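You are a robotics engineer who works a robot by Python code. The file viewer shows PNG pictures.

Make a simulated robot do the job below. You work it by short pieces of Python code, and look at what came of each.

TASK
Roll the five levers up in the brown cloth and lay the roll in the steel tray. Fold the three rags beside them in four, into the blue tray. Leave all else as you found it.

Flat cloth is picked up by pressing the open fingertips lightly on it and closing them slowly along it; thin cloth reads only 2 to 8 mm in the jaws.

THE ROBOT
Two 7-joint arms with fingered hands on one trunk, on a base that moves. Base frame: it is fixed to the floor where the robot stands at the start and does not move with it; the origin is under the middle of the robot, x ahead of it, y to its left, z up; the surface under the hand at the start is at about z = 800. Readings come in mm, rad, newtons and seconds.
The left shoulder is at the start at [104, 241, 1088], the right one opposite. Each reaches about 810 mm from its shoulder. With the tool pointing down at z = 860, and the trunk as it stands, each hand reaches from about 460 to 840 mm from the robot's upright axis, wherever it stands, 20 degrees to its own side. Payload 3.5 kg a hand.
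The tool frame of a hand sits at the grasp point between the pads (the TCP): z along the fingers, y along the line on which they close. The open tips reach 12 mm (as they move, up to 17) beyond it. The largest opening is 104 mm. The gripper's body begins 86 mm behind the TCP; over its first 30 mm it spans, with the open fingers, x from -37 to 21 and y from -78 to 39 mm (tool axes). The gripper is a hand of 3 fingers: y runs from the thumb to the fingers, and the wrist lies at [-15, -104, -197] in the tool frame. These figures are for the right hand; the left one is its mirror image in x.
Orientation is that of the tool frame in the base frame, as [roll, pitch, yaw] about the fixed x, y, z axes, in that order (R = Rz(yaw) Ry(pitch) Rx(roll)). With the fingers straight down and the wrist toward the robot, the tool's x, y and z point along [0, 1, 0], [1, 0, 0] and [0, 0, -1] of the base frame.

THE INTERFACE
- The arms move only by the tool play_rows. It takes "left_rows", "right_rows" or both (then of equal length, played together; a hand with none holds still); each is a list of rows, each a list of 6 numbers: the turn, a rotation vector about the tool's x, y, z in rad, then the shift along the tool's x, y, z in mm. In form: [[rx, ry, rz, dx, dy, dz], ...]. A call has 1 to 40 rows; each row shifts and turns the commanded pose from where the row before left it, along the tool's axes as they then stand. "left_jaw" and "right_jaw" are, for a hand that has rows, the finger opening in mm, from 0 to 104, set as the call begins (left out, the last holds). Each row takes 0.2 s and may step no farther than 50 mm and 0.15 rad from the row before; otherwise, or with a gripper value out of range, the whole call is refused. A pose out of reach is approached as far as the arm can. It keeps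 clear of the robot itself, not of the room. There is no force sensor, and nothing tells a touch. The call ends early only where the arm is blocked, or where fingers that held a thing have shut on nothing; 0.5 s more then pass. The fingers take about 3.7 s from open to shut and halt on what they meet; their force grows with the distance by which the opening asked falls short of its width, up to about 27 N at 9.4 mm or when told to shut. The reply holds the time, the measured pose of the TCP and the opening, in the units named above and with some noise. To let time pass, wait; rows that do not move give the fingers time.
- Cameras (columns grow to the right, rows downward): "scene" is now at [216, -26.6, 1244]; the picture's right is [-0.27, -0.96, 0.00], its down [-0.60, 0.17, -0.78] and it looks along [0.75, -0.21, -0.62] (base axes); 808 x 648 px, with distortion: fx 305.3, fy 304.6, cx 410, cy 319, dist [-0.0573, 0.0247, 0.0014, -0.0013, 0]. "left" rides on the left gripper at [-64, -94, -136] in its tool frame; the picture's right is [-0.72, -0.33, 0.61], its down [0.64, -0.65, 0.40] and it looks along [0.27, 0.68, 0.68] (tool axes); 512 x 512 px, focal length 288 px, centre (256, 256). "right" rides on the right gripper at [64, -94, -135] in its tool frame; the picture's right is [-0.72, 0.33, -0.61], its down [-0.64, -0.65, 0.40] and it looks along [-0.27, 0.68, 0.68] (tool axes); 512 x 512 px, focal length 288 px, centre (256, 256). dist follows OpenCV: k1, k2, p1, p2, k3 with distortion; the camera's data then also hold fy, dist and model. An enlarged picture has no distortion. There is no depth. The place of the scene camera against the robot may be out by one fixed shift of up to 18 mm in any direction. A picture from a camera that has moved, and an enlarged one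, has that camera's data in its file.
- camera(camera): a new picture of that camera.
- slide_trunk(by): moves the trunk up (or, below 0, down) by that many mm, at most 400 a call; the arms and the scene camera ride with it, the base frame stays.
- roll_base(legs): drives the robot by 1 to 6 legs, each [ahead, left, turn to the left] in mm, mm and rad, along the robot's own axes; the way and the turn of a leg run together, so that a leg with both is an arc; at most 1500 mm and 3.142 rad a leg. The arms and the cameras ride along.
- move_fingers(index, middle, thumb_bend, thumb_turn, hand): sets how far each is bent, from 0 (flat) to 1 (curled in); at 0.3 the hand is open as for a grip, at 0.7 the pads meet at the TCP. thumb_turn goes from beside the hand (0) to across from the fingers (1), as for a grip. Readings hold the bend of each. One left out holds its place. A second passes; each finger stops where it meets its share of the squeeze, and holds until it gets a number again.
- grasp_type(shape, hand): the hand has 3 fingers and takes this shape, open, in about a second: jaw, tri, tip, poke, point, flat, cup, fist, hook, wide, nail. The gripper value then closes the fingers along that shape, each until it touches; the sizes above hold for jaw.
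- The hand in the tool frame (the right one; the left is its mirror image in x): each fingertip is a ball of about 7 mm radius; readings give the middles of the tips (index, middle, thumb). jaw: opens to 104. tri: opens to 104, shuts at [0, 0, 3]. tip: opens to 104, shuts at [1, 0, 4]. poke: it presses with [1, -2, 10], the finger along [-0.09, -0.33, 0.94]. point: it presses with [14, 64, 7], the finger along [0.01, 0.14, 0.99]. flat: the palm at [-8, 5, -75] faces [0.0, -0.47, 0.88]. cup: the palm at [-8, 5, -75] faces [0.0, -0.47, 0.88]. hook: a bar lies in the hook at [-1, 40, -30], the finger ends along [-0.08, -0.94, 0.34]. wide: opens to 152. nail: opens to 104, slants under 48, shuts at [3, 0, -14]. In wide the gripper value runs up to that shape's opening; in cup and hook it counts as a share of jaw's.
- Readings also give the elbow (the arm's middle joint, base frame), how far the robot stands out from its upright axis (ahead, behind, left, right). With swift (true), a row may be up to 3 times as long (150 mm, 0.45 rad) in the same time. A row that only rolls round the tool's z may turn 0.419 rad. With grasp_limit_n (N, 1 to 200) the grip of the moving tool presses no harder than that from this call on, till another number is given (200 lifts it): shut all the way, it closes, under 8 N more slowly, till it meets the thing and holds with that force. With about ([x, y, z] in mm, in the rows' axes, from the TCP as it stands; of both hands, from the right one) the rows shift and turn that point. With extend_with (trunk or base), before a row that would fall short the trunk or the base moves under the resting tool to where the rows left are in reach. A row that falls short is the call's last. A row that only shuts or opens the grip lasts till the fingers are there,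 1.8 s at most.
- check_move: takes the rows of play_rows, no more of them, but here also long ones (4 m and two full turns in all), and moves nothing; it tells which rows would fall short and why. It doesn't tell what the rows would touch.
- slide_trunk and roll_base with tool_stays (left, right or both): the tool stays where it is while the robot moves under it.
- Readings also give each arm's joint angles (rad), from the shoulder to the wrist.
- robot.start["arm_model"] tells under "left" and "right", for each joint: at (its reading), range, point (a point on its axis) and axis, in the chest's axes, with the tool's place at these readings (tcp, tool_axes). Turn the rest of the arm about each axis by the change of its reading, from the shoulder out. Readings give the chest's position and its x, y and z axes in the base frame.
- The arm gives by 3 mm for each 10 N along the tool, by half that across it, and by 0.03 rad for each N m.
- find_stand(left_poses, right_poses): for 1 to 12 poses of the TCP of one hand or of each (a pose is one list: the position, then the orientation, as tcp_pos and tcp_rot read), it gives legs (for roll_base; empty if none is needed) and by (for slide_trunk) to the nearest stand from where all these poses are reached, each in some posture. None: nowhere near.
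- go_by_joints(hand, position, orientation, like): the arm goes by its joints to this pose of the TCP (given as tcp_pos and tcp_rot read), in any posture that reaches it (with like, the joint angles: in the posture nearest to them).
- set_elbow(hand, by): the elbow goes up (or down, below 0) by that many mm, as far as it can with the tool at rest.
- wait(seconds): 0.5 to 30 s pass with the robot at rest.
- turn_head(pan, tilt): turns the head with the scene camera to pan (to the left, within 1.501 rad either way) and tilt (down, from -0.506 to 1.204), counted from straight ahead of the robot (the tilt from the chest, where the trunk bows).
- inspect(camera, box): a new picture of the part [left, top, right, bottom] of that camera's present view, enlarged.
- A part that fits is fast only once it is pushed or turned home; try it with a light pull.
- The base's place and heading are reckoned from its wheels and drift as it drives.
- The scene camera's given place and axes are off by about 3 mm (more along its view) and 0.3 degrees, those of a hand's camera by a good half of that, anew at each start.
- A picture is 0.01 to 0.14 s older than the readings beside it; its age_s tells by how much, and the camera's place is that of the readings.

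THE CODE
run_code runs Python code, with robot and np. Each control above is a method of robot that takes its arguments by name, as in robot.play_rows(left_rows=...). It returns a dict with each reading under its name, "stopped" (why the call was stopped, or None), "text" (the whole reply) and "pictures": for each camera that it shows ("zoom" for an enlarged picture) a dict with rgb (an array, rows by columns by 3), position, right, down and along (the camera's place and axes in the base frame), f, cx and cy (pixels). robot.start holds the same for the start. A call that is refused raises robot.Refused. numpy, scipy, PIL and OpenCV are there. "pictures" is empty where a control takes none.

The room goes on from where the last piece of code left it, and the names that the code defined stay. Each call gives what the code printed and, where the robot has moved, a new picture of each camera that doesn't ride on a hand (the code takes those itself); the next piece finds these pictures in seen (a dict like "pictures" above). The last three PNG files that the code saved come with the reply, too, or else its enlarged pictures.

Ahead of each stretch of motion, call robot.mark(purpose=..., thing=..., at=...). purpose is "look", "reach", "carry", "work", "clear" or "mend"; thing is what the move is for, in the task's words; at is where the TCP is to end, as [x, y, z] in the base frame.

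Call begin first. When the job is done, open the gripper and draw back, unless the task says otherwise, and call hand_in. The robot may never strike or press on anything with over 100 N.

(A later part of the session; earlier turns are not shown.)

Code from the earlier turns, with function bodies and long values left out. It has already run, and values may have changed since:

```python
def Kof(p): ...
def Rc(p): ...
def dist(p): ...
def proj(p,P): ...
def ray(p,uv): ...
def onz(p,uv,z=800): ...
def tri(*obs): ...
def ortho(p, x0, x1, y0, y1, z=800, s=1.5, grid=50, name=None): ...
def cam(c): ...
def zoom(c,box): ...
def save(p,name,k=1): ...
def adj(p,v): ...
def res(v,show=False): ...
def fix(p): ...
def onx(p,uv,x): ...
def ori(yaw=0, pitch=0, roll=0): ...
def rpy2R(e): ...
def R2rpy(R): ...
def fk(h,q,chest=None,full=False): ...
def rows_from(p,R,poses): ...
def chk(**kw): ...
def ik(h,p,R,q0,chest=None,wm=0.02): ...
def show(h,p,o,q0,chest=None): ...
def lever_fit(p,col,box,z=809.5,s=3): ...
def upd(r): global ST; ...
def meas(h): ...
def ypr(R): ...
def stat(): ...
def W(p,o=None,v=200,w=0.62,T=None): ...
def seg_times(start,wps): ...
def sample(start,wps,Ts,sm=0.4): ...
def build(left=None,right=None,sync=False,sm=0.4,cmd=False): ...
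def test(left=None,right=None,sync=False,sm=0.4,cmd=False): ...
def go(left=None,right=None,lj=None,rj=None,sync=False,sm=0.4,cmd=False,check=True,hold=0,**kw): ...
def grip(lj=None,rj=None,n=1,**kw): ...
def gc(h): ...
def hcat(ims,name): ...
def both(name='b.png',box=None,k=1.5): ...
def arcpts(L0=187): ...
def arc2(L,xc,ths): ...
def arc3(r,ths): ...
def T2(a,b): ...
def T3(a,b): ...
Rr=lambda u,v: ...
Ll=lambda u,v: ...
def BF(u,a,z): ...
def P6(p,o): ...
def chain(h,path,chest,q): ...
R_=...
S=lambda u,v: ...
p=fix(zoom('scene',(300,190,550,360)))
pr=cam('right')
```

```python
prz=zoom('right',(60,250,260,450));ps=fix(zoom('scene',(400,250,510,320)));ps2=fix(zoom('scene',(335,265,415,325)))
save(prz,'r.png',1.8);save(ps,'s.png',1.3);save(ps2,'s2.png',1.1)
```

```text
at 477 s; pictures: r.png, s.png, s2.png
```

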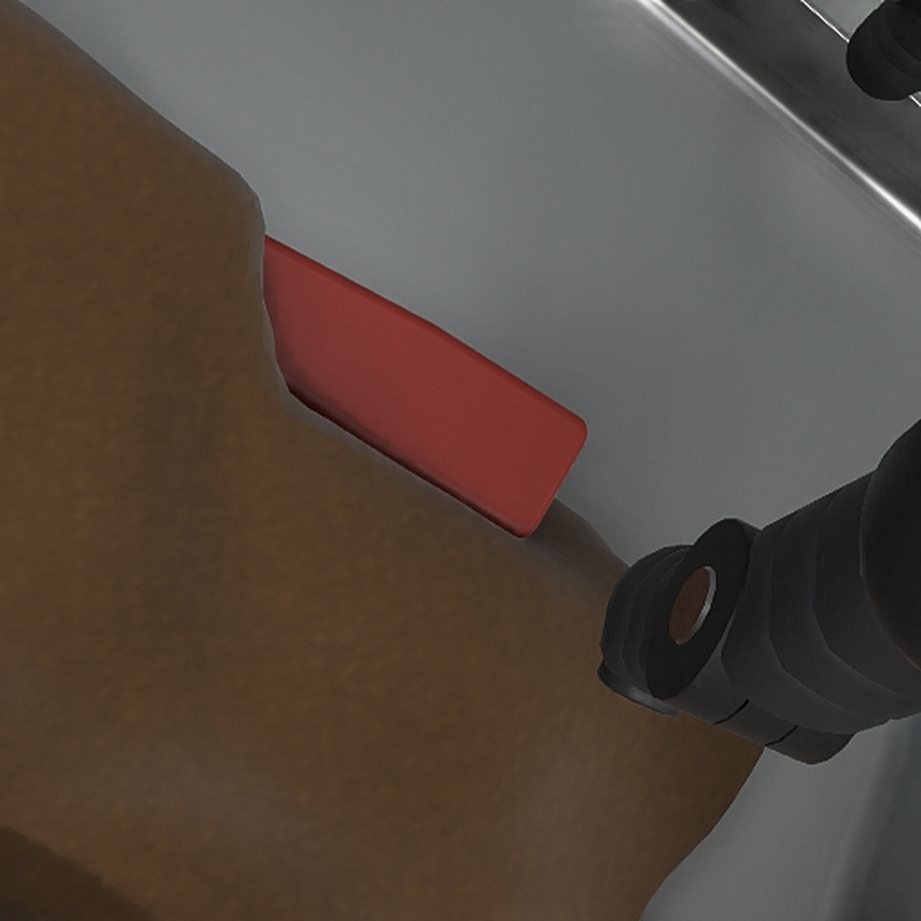

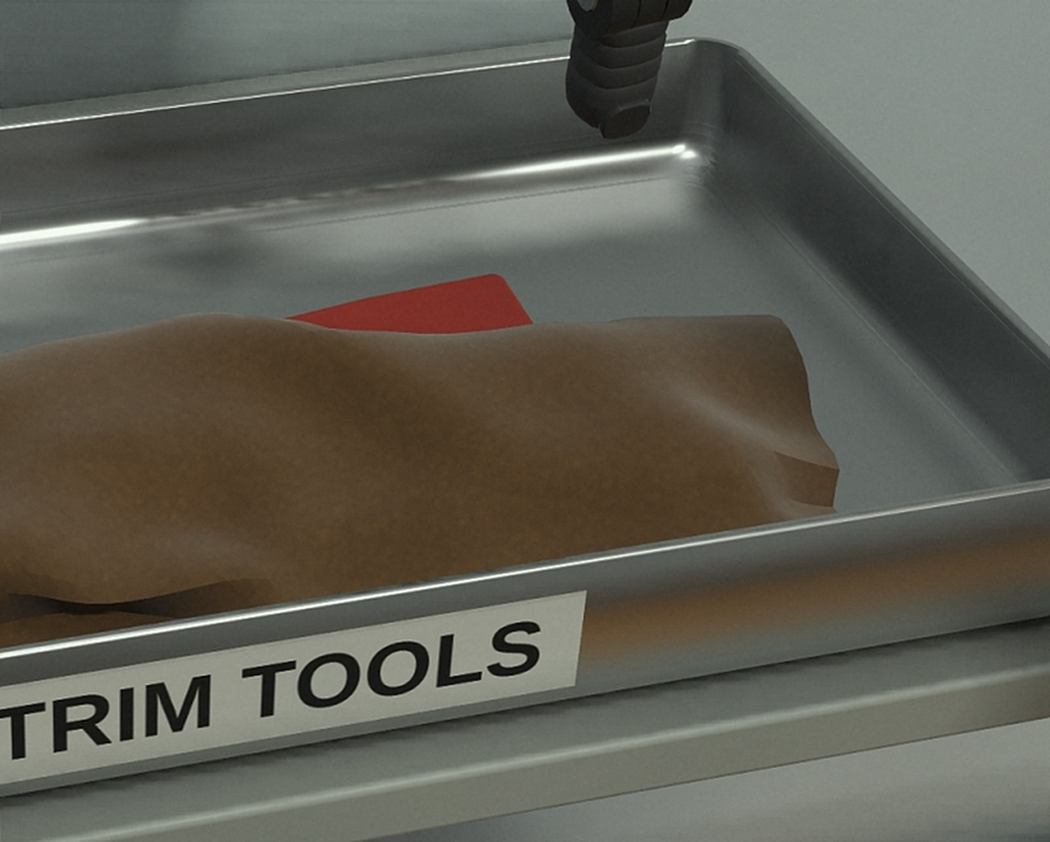

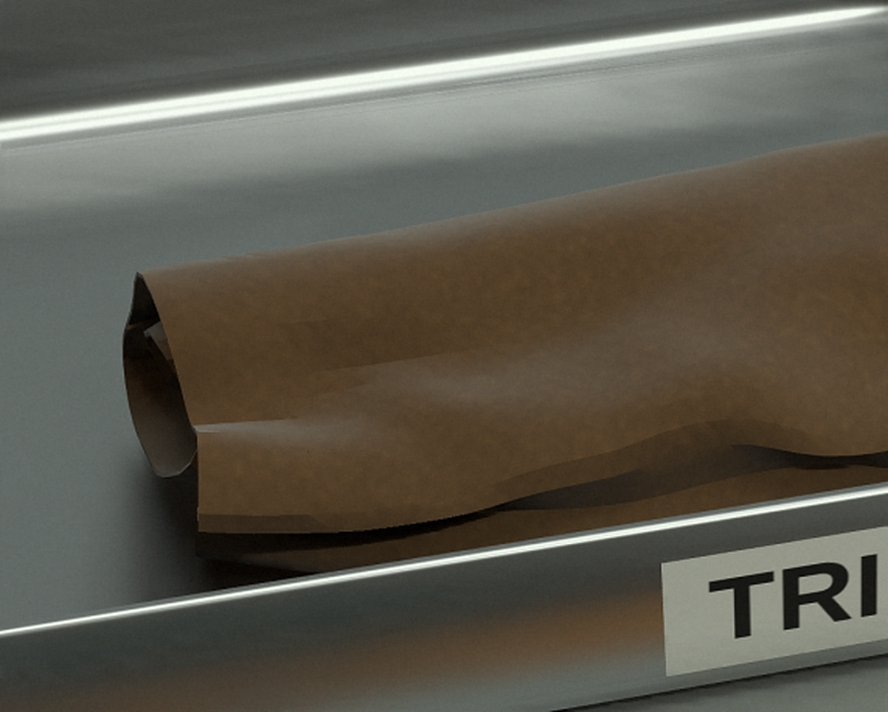

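```python
S=lambda u,v:(ps,(u/1.3,v/1.3));Rr=lambda u,v:(prz,(u/1.8,v/1.8))
print('tip far',tri(S(497,274),Rr(587,424)))
print('kink far',tri(S(368,296),Rr(437,323)))
for z in (1140,1145,1150,1155,1160,1165): print(z,onz(prz,(527/1.8,537/1.8),z),onz(prz,(587/1.8,424/1.8),z),onz(prz,(265/1.8,236/1.8),z))
print('left end top',[onx(ps2,(139/1.1,272/1.1),x) for x in (750,760,770,780)])
print('left end bottom',[onx(ps2,(168/1.1,477/1.1),x) for x in (730,740,750,760)])
```

```text
tip far (array([ 783.7, -233.8, 1170.3]), array([0.2, 0.2]))
kink far (array([ 783. , -205.1, 1170. ]), array([0.4, 0.4]))
1140 [[ 774.7 -243.7 1140. ]] [[ 797. -243. 1140.]] [[ 791.2 -177.8 1140. ]]
1145 [[ 773.  -242.1 1145. ]] [[ 794.8 -241.5 1145. ]] [[ 789.2 -177.6 1145. ]]
1150 [[ 771.3 -240.5 1150. ]] [[ 792.6 -239.9 1150. ]] [[ 787.1 -177.5 1150. ]]
1155 [[ 769.6 -238.9 1155. ]] [[ 790.4 -238.4 1155. ]] [[ 785.1 -177.4 1155. ]]
1160 [[ 767.9 -237.4 1160. ]] [[ 788.3 -236.8 1160. ]] [[ 783.  -177.2 1160. ]]
1165 [[ 766.2 -235.8 1165. ]] [[ 786.1 -235.3 1165. ]] [[ 781.  -177.1 1165. ]]
left end top [array([[ 750. ,  -28.2, 1184.9]]), array([[ 760. ,  -28.6, 1178.6]]), array([[ 770. ,  -29. , 1172.4]]), array([[ 780. ,  -29.3, 1166.1]])]
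left end bottom [array([[ 730. ,  -27.2, 1160.4]]), array([[ 740. ,  -27.6, 1153.3]]), array([[ 750. ,  -27.9, 1146.1]]), array([[ 760. ,  -28.3, 1139. ]])]
at 477 s; pictures: none, as the robot has not moved
```

```python
robot.mark(purpose='mend',thing='red lever',at=[812.5,-207,1163.5])
go(right=[W((811,-254,1200),(0,-8),T=0.8),W((812.5,-254,1163.5),(0,-10),v=55)],rj=46,cmd=True)
both('b0.png')
go(right=[W((812.5,-207,1163.5),(0,-10),v=35)],cmd=True)
both('b.png')
p=fix(zoom('scene',(310,230,530,350)));save(p,'z.png',1.6)
```

```text
right at [ 812.2 -253.4 1163. ] [ 0.  -9.8  0.1] err [-0.3  0.6 -0.5] w 45.5 tips [[5.7, 30.2, 4.2], [-11.0, 30.3, 3.4], [-0.7, -30.5, 3.3]]
["right joints allow a turn about the tool's z of: [0.873, -0.524]"]
right at [ 812.9 -207.  1163.1] [ 0.  -9.8  0.1] err [ 0.4  0.  -0.4] w 44.9 tips [[5.7, 30.2, 4.2], [-11.0, 30.3, 3.4], [-0.7, -30.5, 3.3]]
["right joints allow a turn about the tool's z of: [0.873, -0.698]"]
at 485 s; pictures: scene, b0.png, b.png, z.png
```

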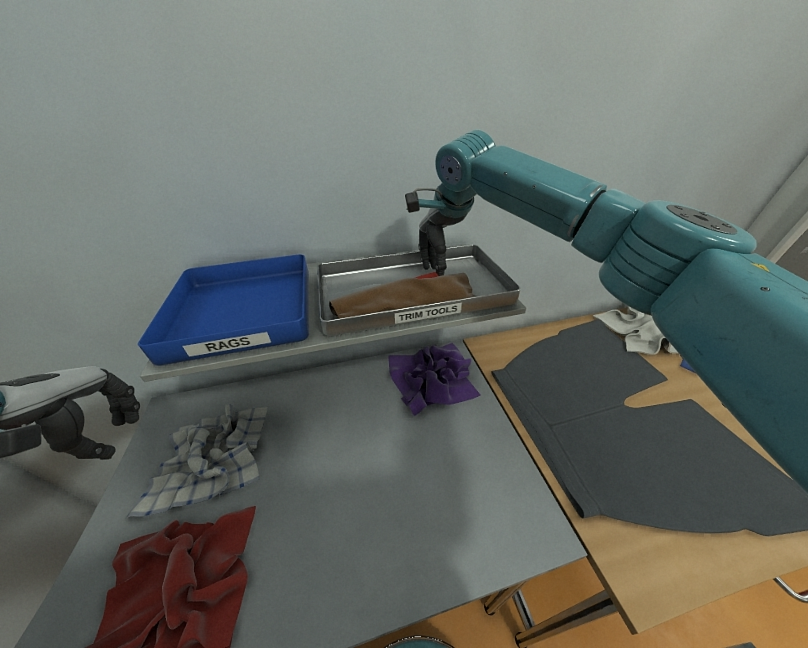

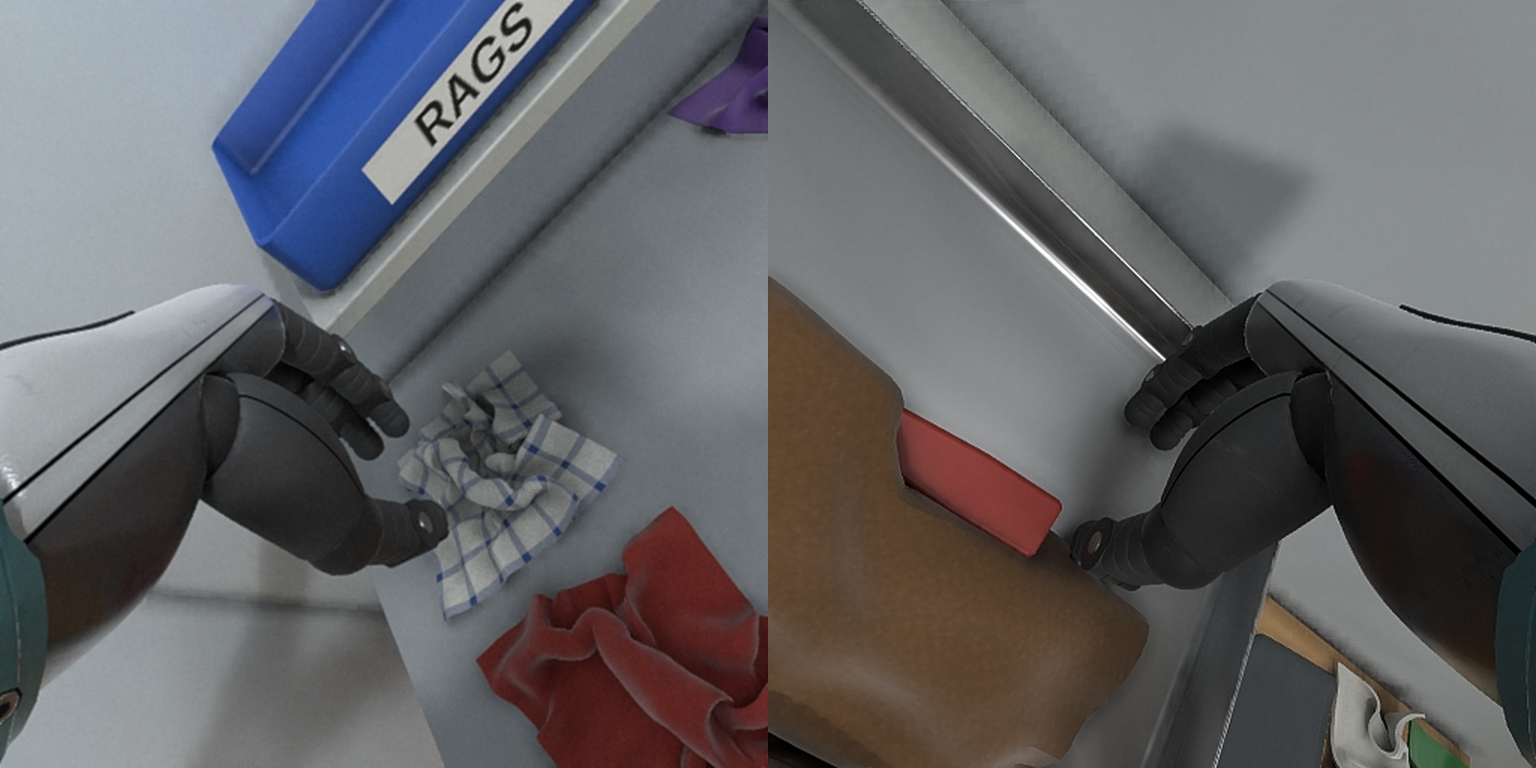

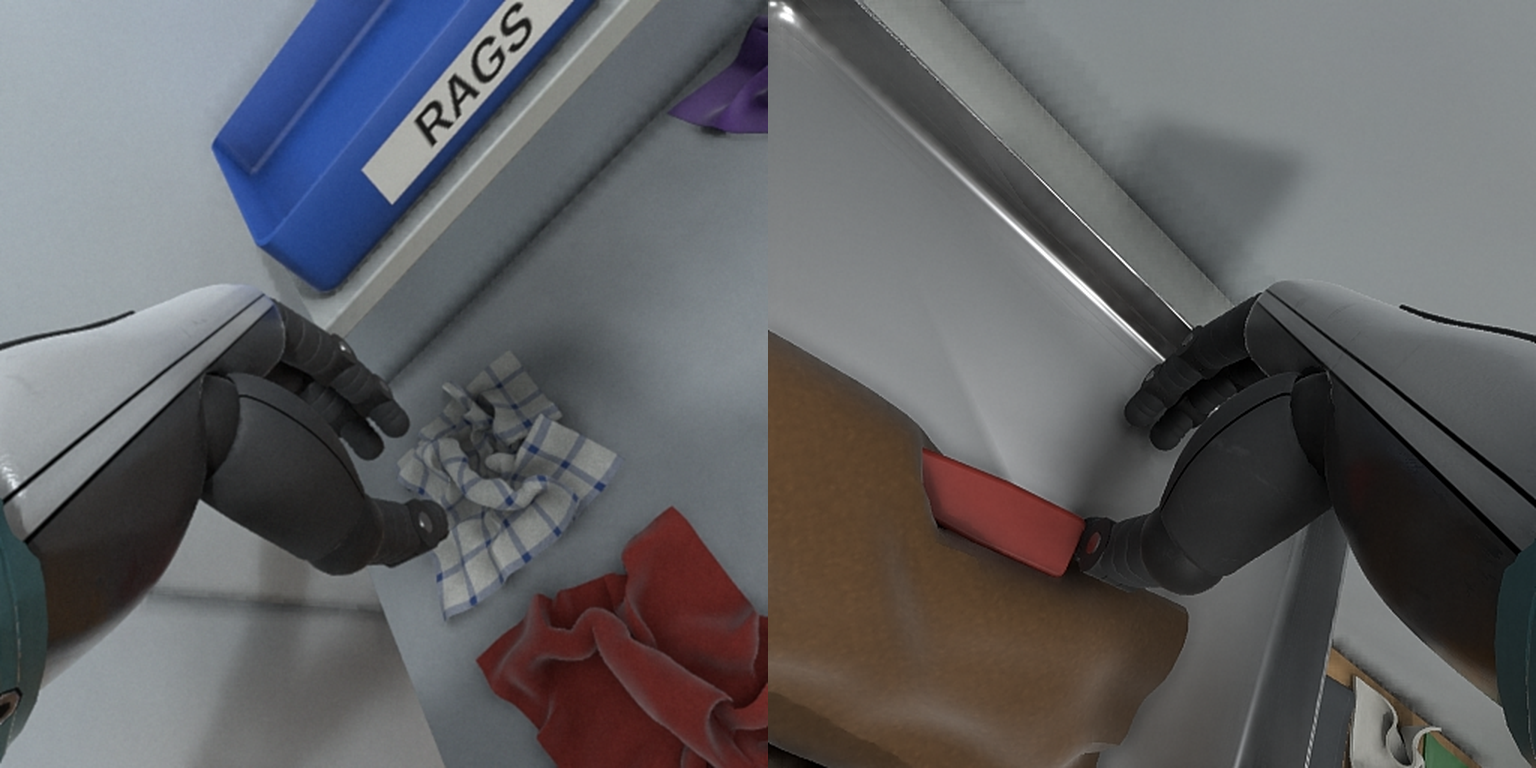

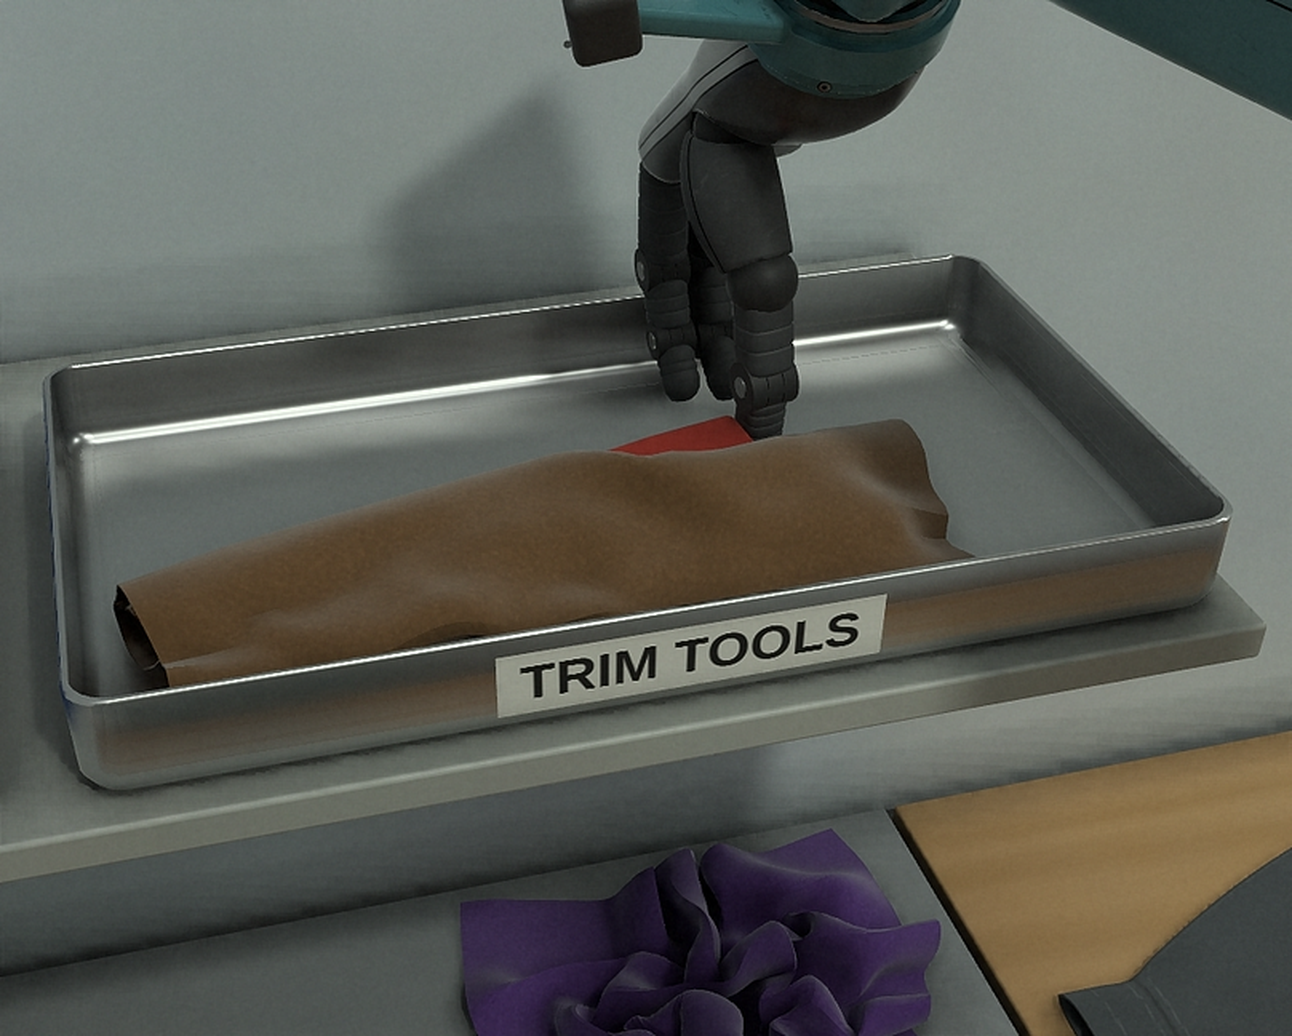

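```python
robot.mark(purpose='mend',thing='roll of levers',at=[735,5,1225])
L_=[W((600,270,1190),(-8,0),v=180),W((640,170,1245),(-15,0,-5),v=200),W((735,5,1228),(-20,0,-12),v=170)]
go(left=L_,lj=30,sm=0.5)
both('b.png')
pl=cam('left');p=fix(zoom('scene',(310,230,530,350)));save(p,'z.png',1.6)
hcat([ortho(pl,680,860,-300,40,z=1160,s=2.3,grid=20),ortho(cam('right'),680,860,-300,40,z=1160,s=2.3,grid=20)],'o.png')
```

```text
left at [ 734.7    5.  1228.1] [-20.    0.1 -11.9] err [-0.3 -0.   0.1] w 30.8 tips [[-6.5, 22.1, 4.2], [11.0, 22.1, 4.2], [0.8, -23.2, 2.4]]
["left joints allow a turn about the tool's z of: [1.222, -1.396]"]
at 493 s; pictures: scene, b.png, z.png, o.png
```

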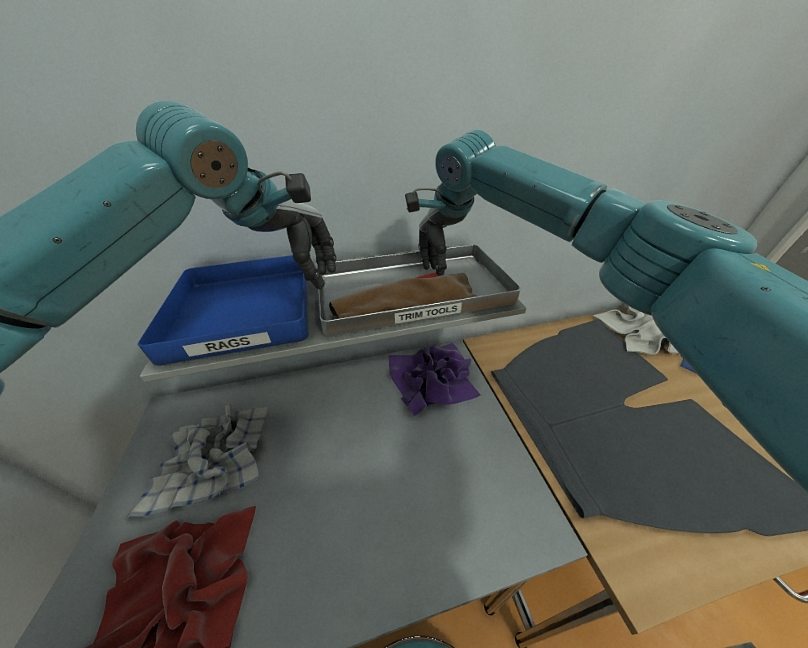

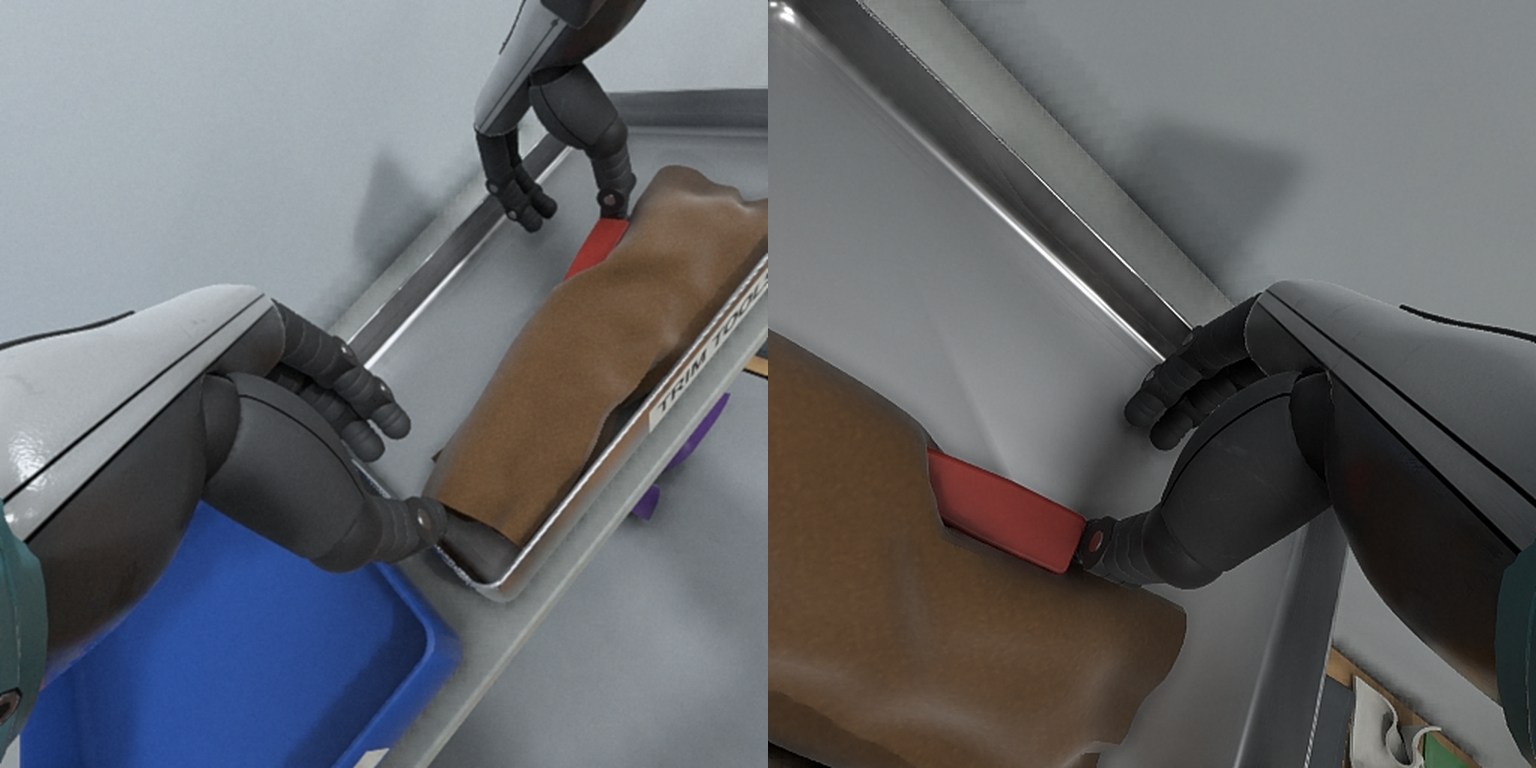

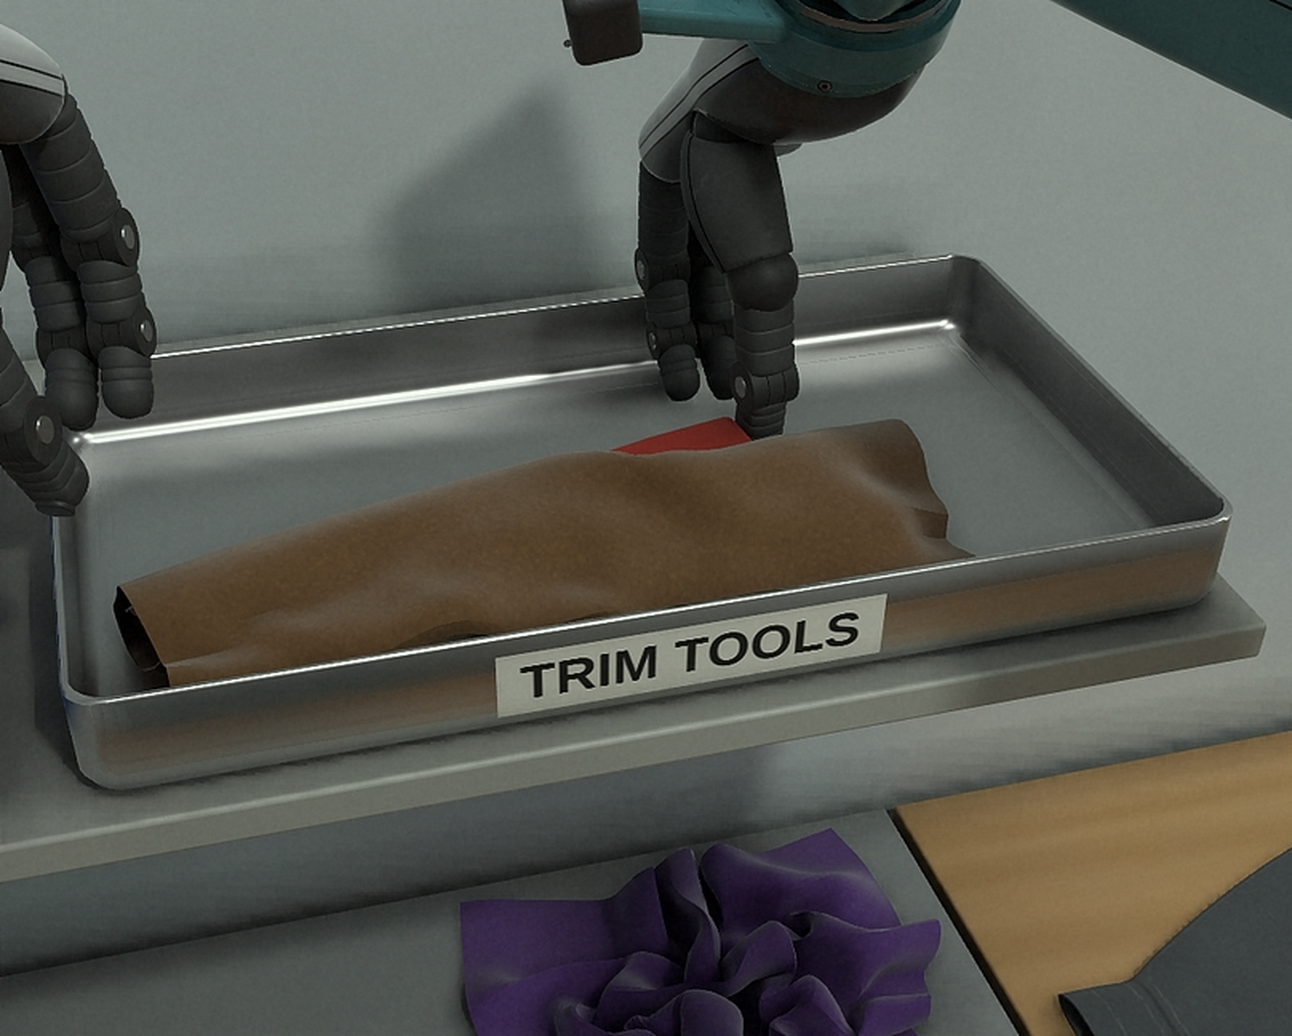

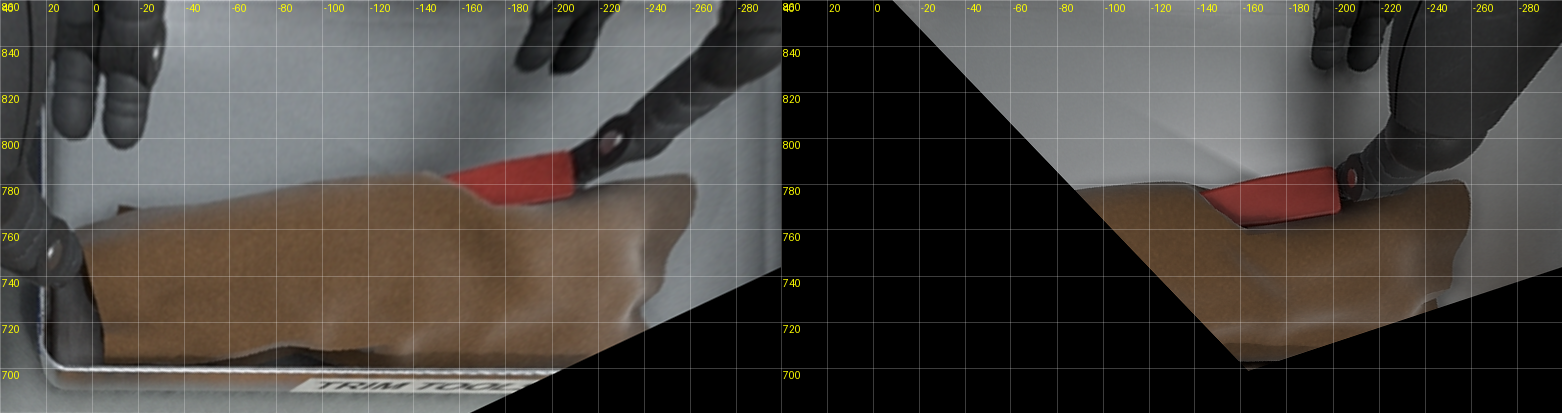

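```python
robot.mark(purpose='mend',thing='roll of levers',at=[760,-48,1142])
L_=[W((760,-48,1205),(-10,3,-10),T=1.2),W((760,-48,1142),(-10,3,-10),v=45)]
print(test(left=L_+[W((766,-92,1142),(-10,3,-10))],cmd=True))
go(left=L_,lj=64,cmd=True)
both('b.png')
p=fix(zoom('scene',(310,230,530,350)));save(p,'z.png',1.6)
```

```text
every row is in reach
left at [ 758.9  -48.2 1148. ] [-10.2   2.7 -10.2] err [-1.1 -0.2  6. ] w 64.5 tips [[-6.1, 38.5, 3.5], [10.1, 39.0, 4.4], [0.0, -40.8, 2.3]]
["left joints allow a turn about the tool's z of: [1.222, -1.047]"]
at 498 s; pictures: scene, b.png, z.png
```

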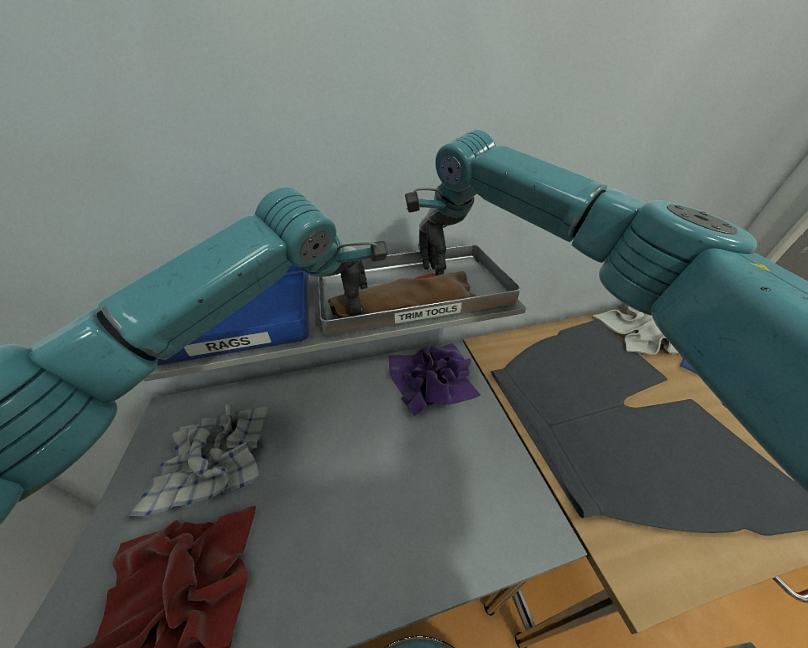

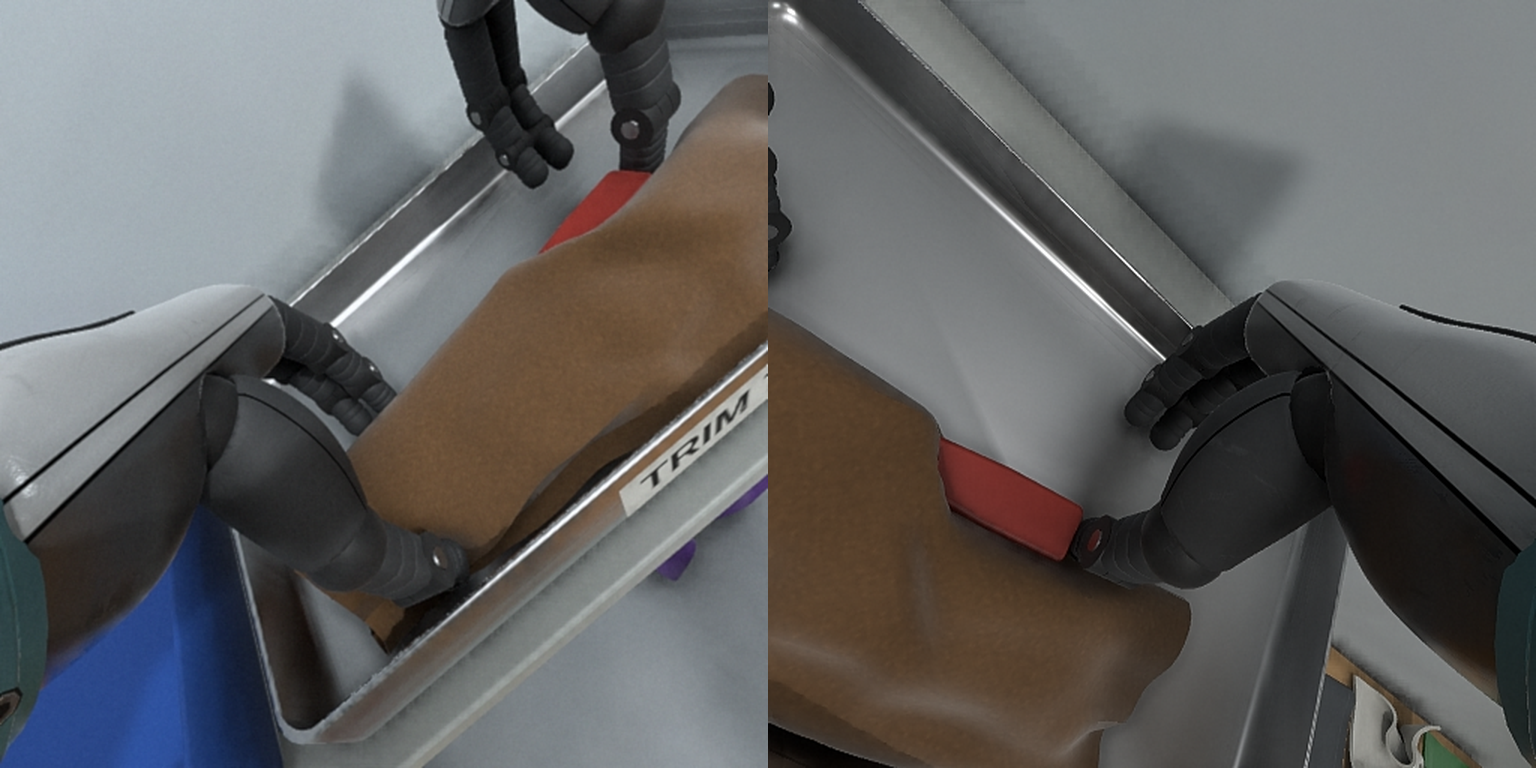

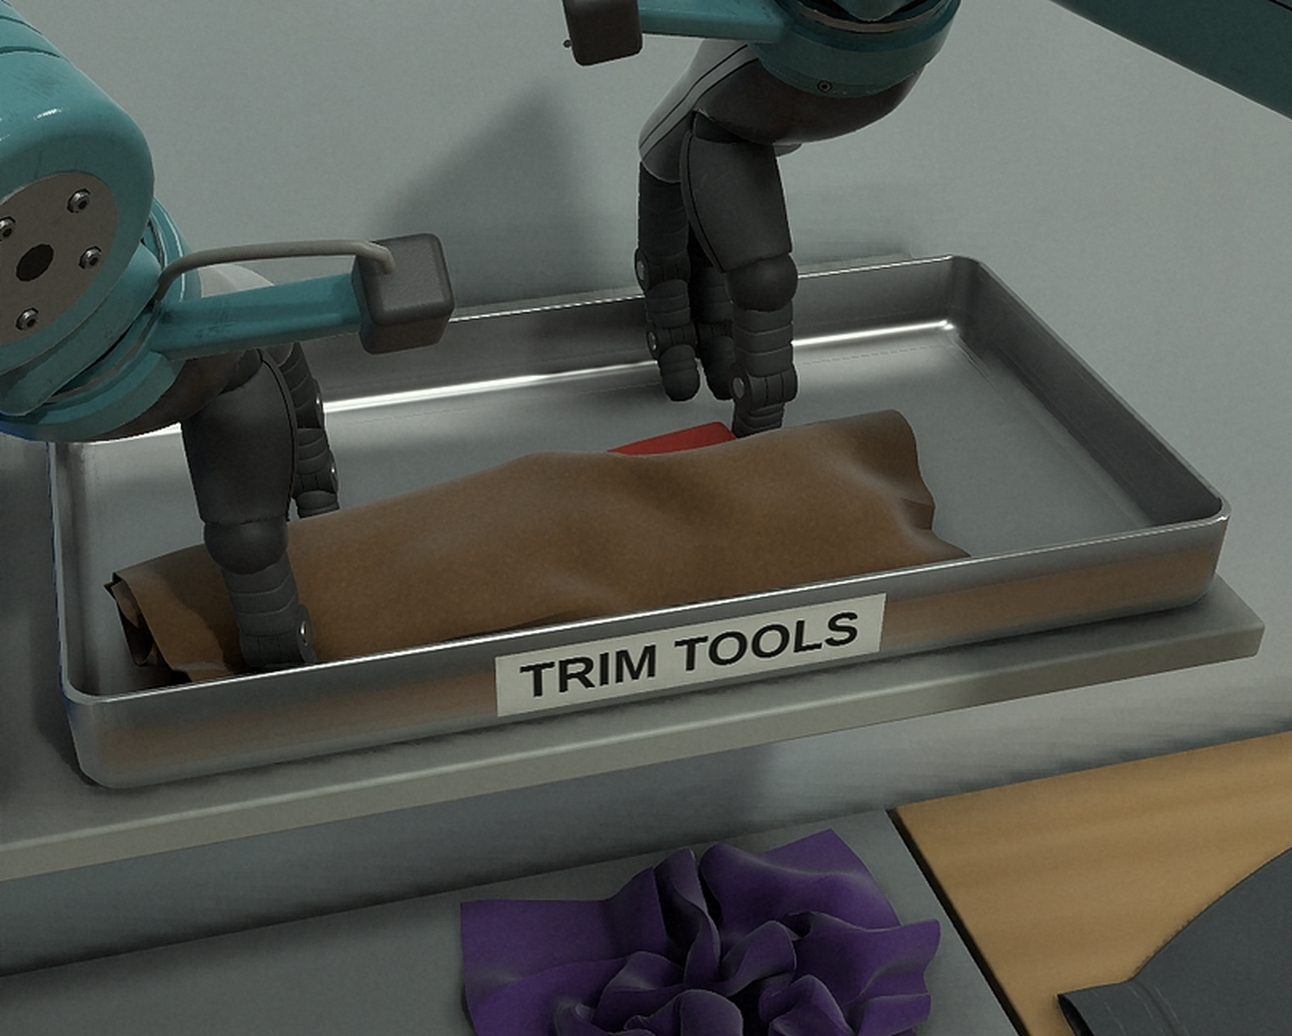

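```python
robot.mark(purpose='mend',thing='roll of levers',at=[764,-76,1146])
go(left=[W((759.5,-48,1146.3),(-10,3,-10),T=0.3),W((764,-76,1146.3),(-10,3,-10),v=30)],cmd=True)
both('b.png')
p=fix(zoom('scene',(310,230,530,350)));save(p,'z.png',1.6)
```

```text
left at [ 763.3  -75.  1148.5] [-10.2   2.9 -10. ] err [-0.7  1.   2.2] w 64.0 tips [[-6.1, 38.5, 3.5], [10.1, 39.0, 4.4], [0.1, -40.1, 2.6]]
["left joints allow a turn about the tool's z of: [1.222, -0.873]"]
at 502 s; pictures: scene, b.png, z.png
```

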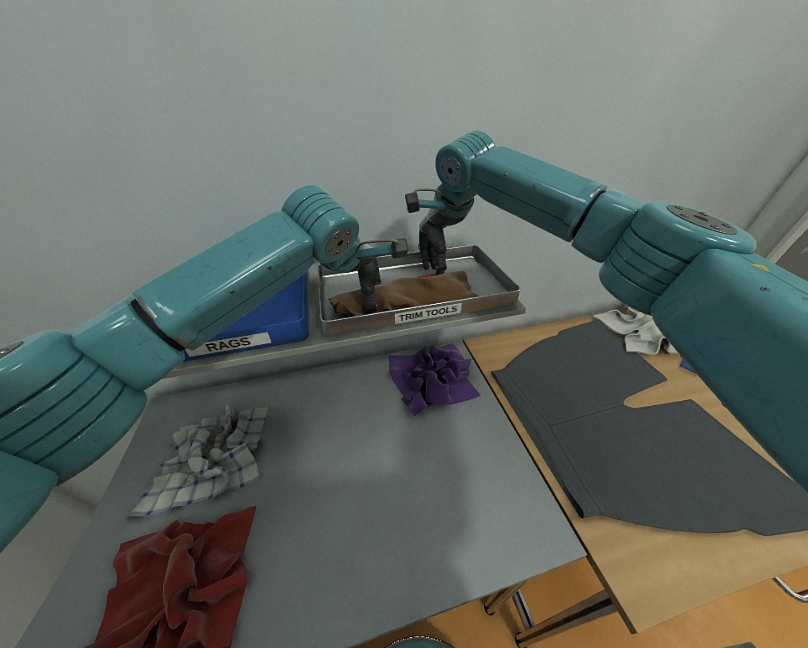

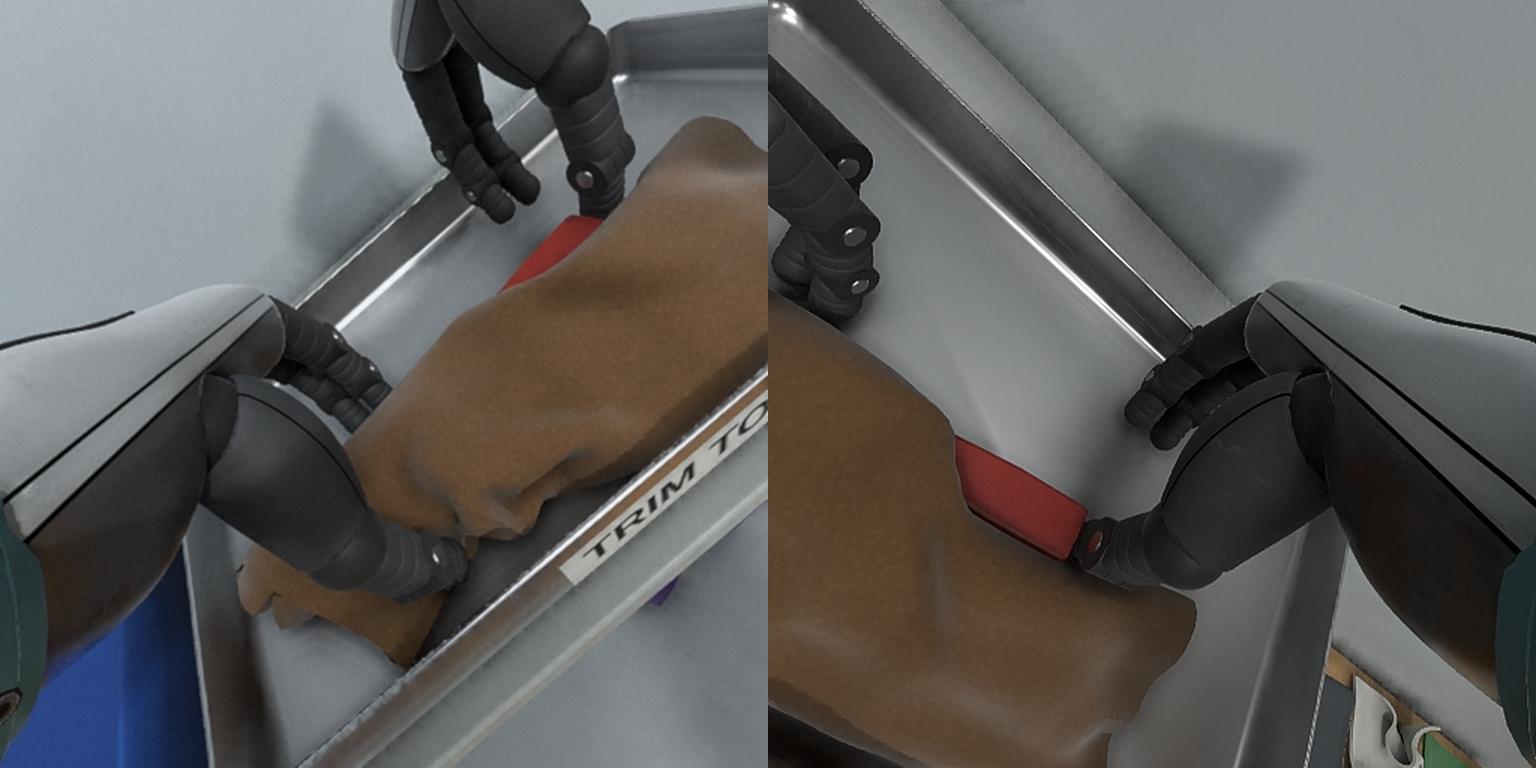

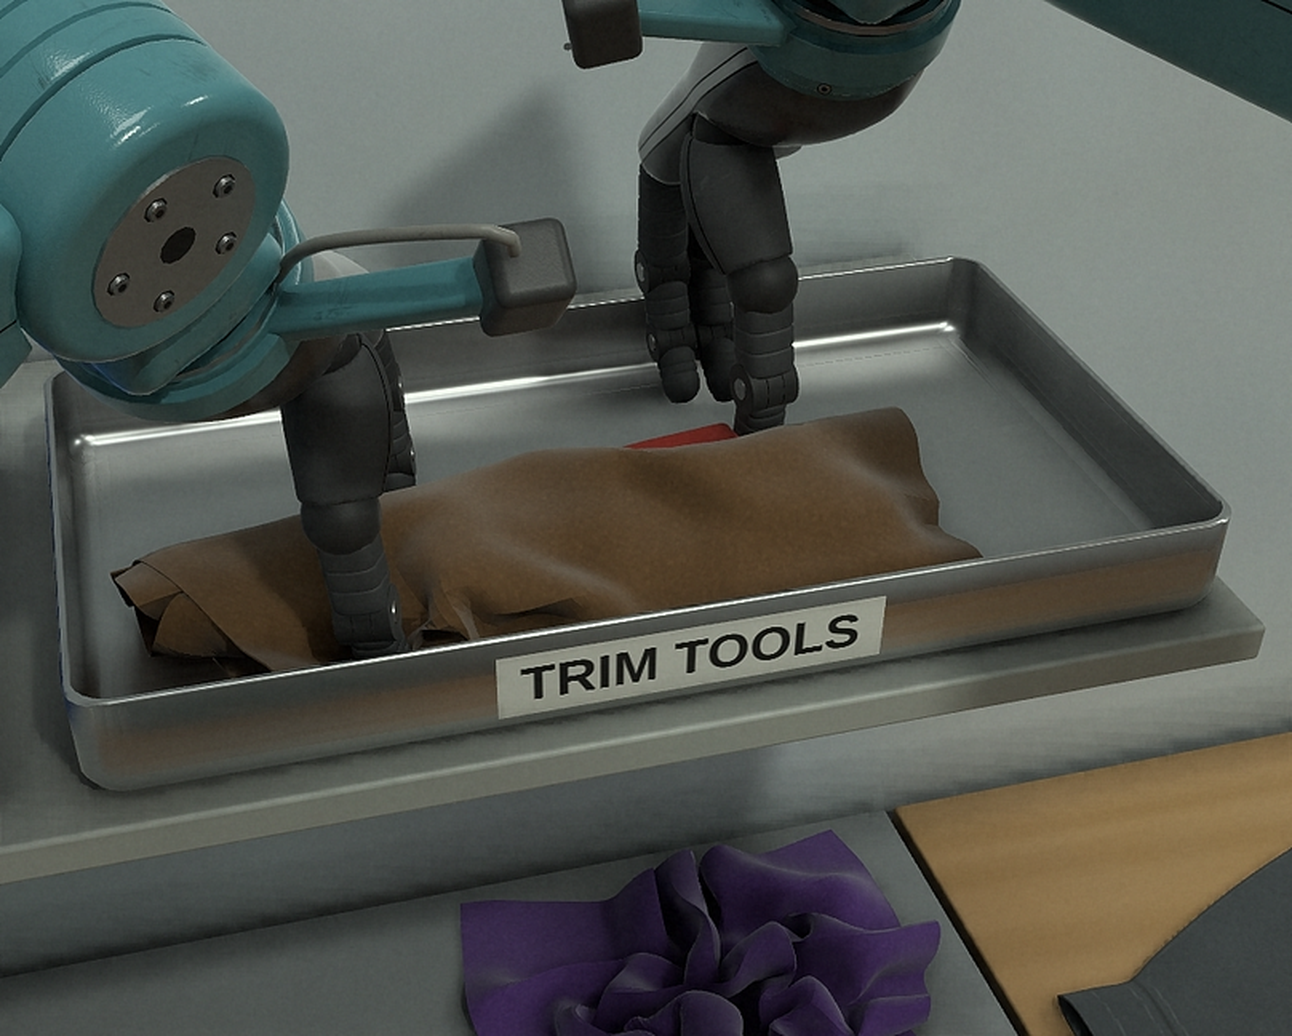

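```python
robot.mark(purpose='mend',thing='roll of levers',at=[765,-262,1205])
go(left=[W((759.5,-45,1146.8),(-10,3,-10),v=35),W((760,-43,1205),(-10,2,-8),v=80),W((745,10,1222),(-5,0,-8),v=110)],
   right=[W((813,-215,1163.5),(0,-10),T=0.5),W((810,-222,1205),(0,-8),v=80),W((768,-268,1212),(6,0),v=90)],cmd=True)
both('b.png')
ps=fix(zoom('scene',(410,250,510,320)));prz=zoom('right',(40,230,300,490));save(ps,'s.png',1.3);save(prz,'r.png',1.8)
```

```text
left at [ 744.7   10.4 1222. ] [-4.9 -0.  -8. ] err [-0.3  0.4  0. ] w 64.2 tips [[-6.1, 38.5, 3.5], [10.1, 39.0, 4.4], [0.1, -40.1, 2.6]]
right at [ 767.3 -268.1 1211.8] [ 5.8 -0.2  0.1] err [-0.7 -0.1 -0.2] w 44.7 tips [[5.7, 30.2, 4.2], [-11.0, 30.3, 3.4], [1.4, -31.2, 3.6]]
["left joints allow a turn about the tool's z of: [1.396, -1.222]", "right joints allow a turn about the tool's z of: [1.745, -1.222]"]
at 505 s; pictures: scene, b.png, s.png, r.png
```

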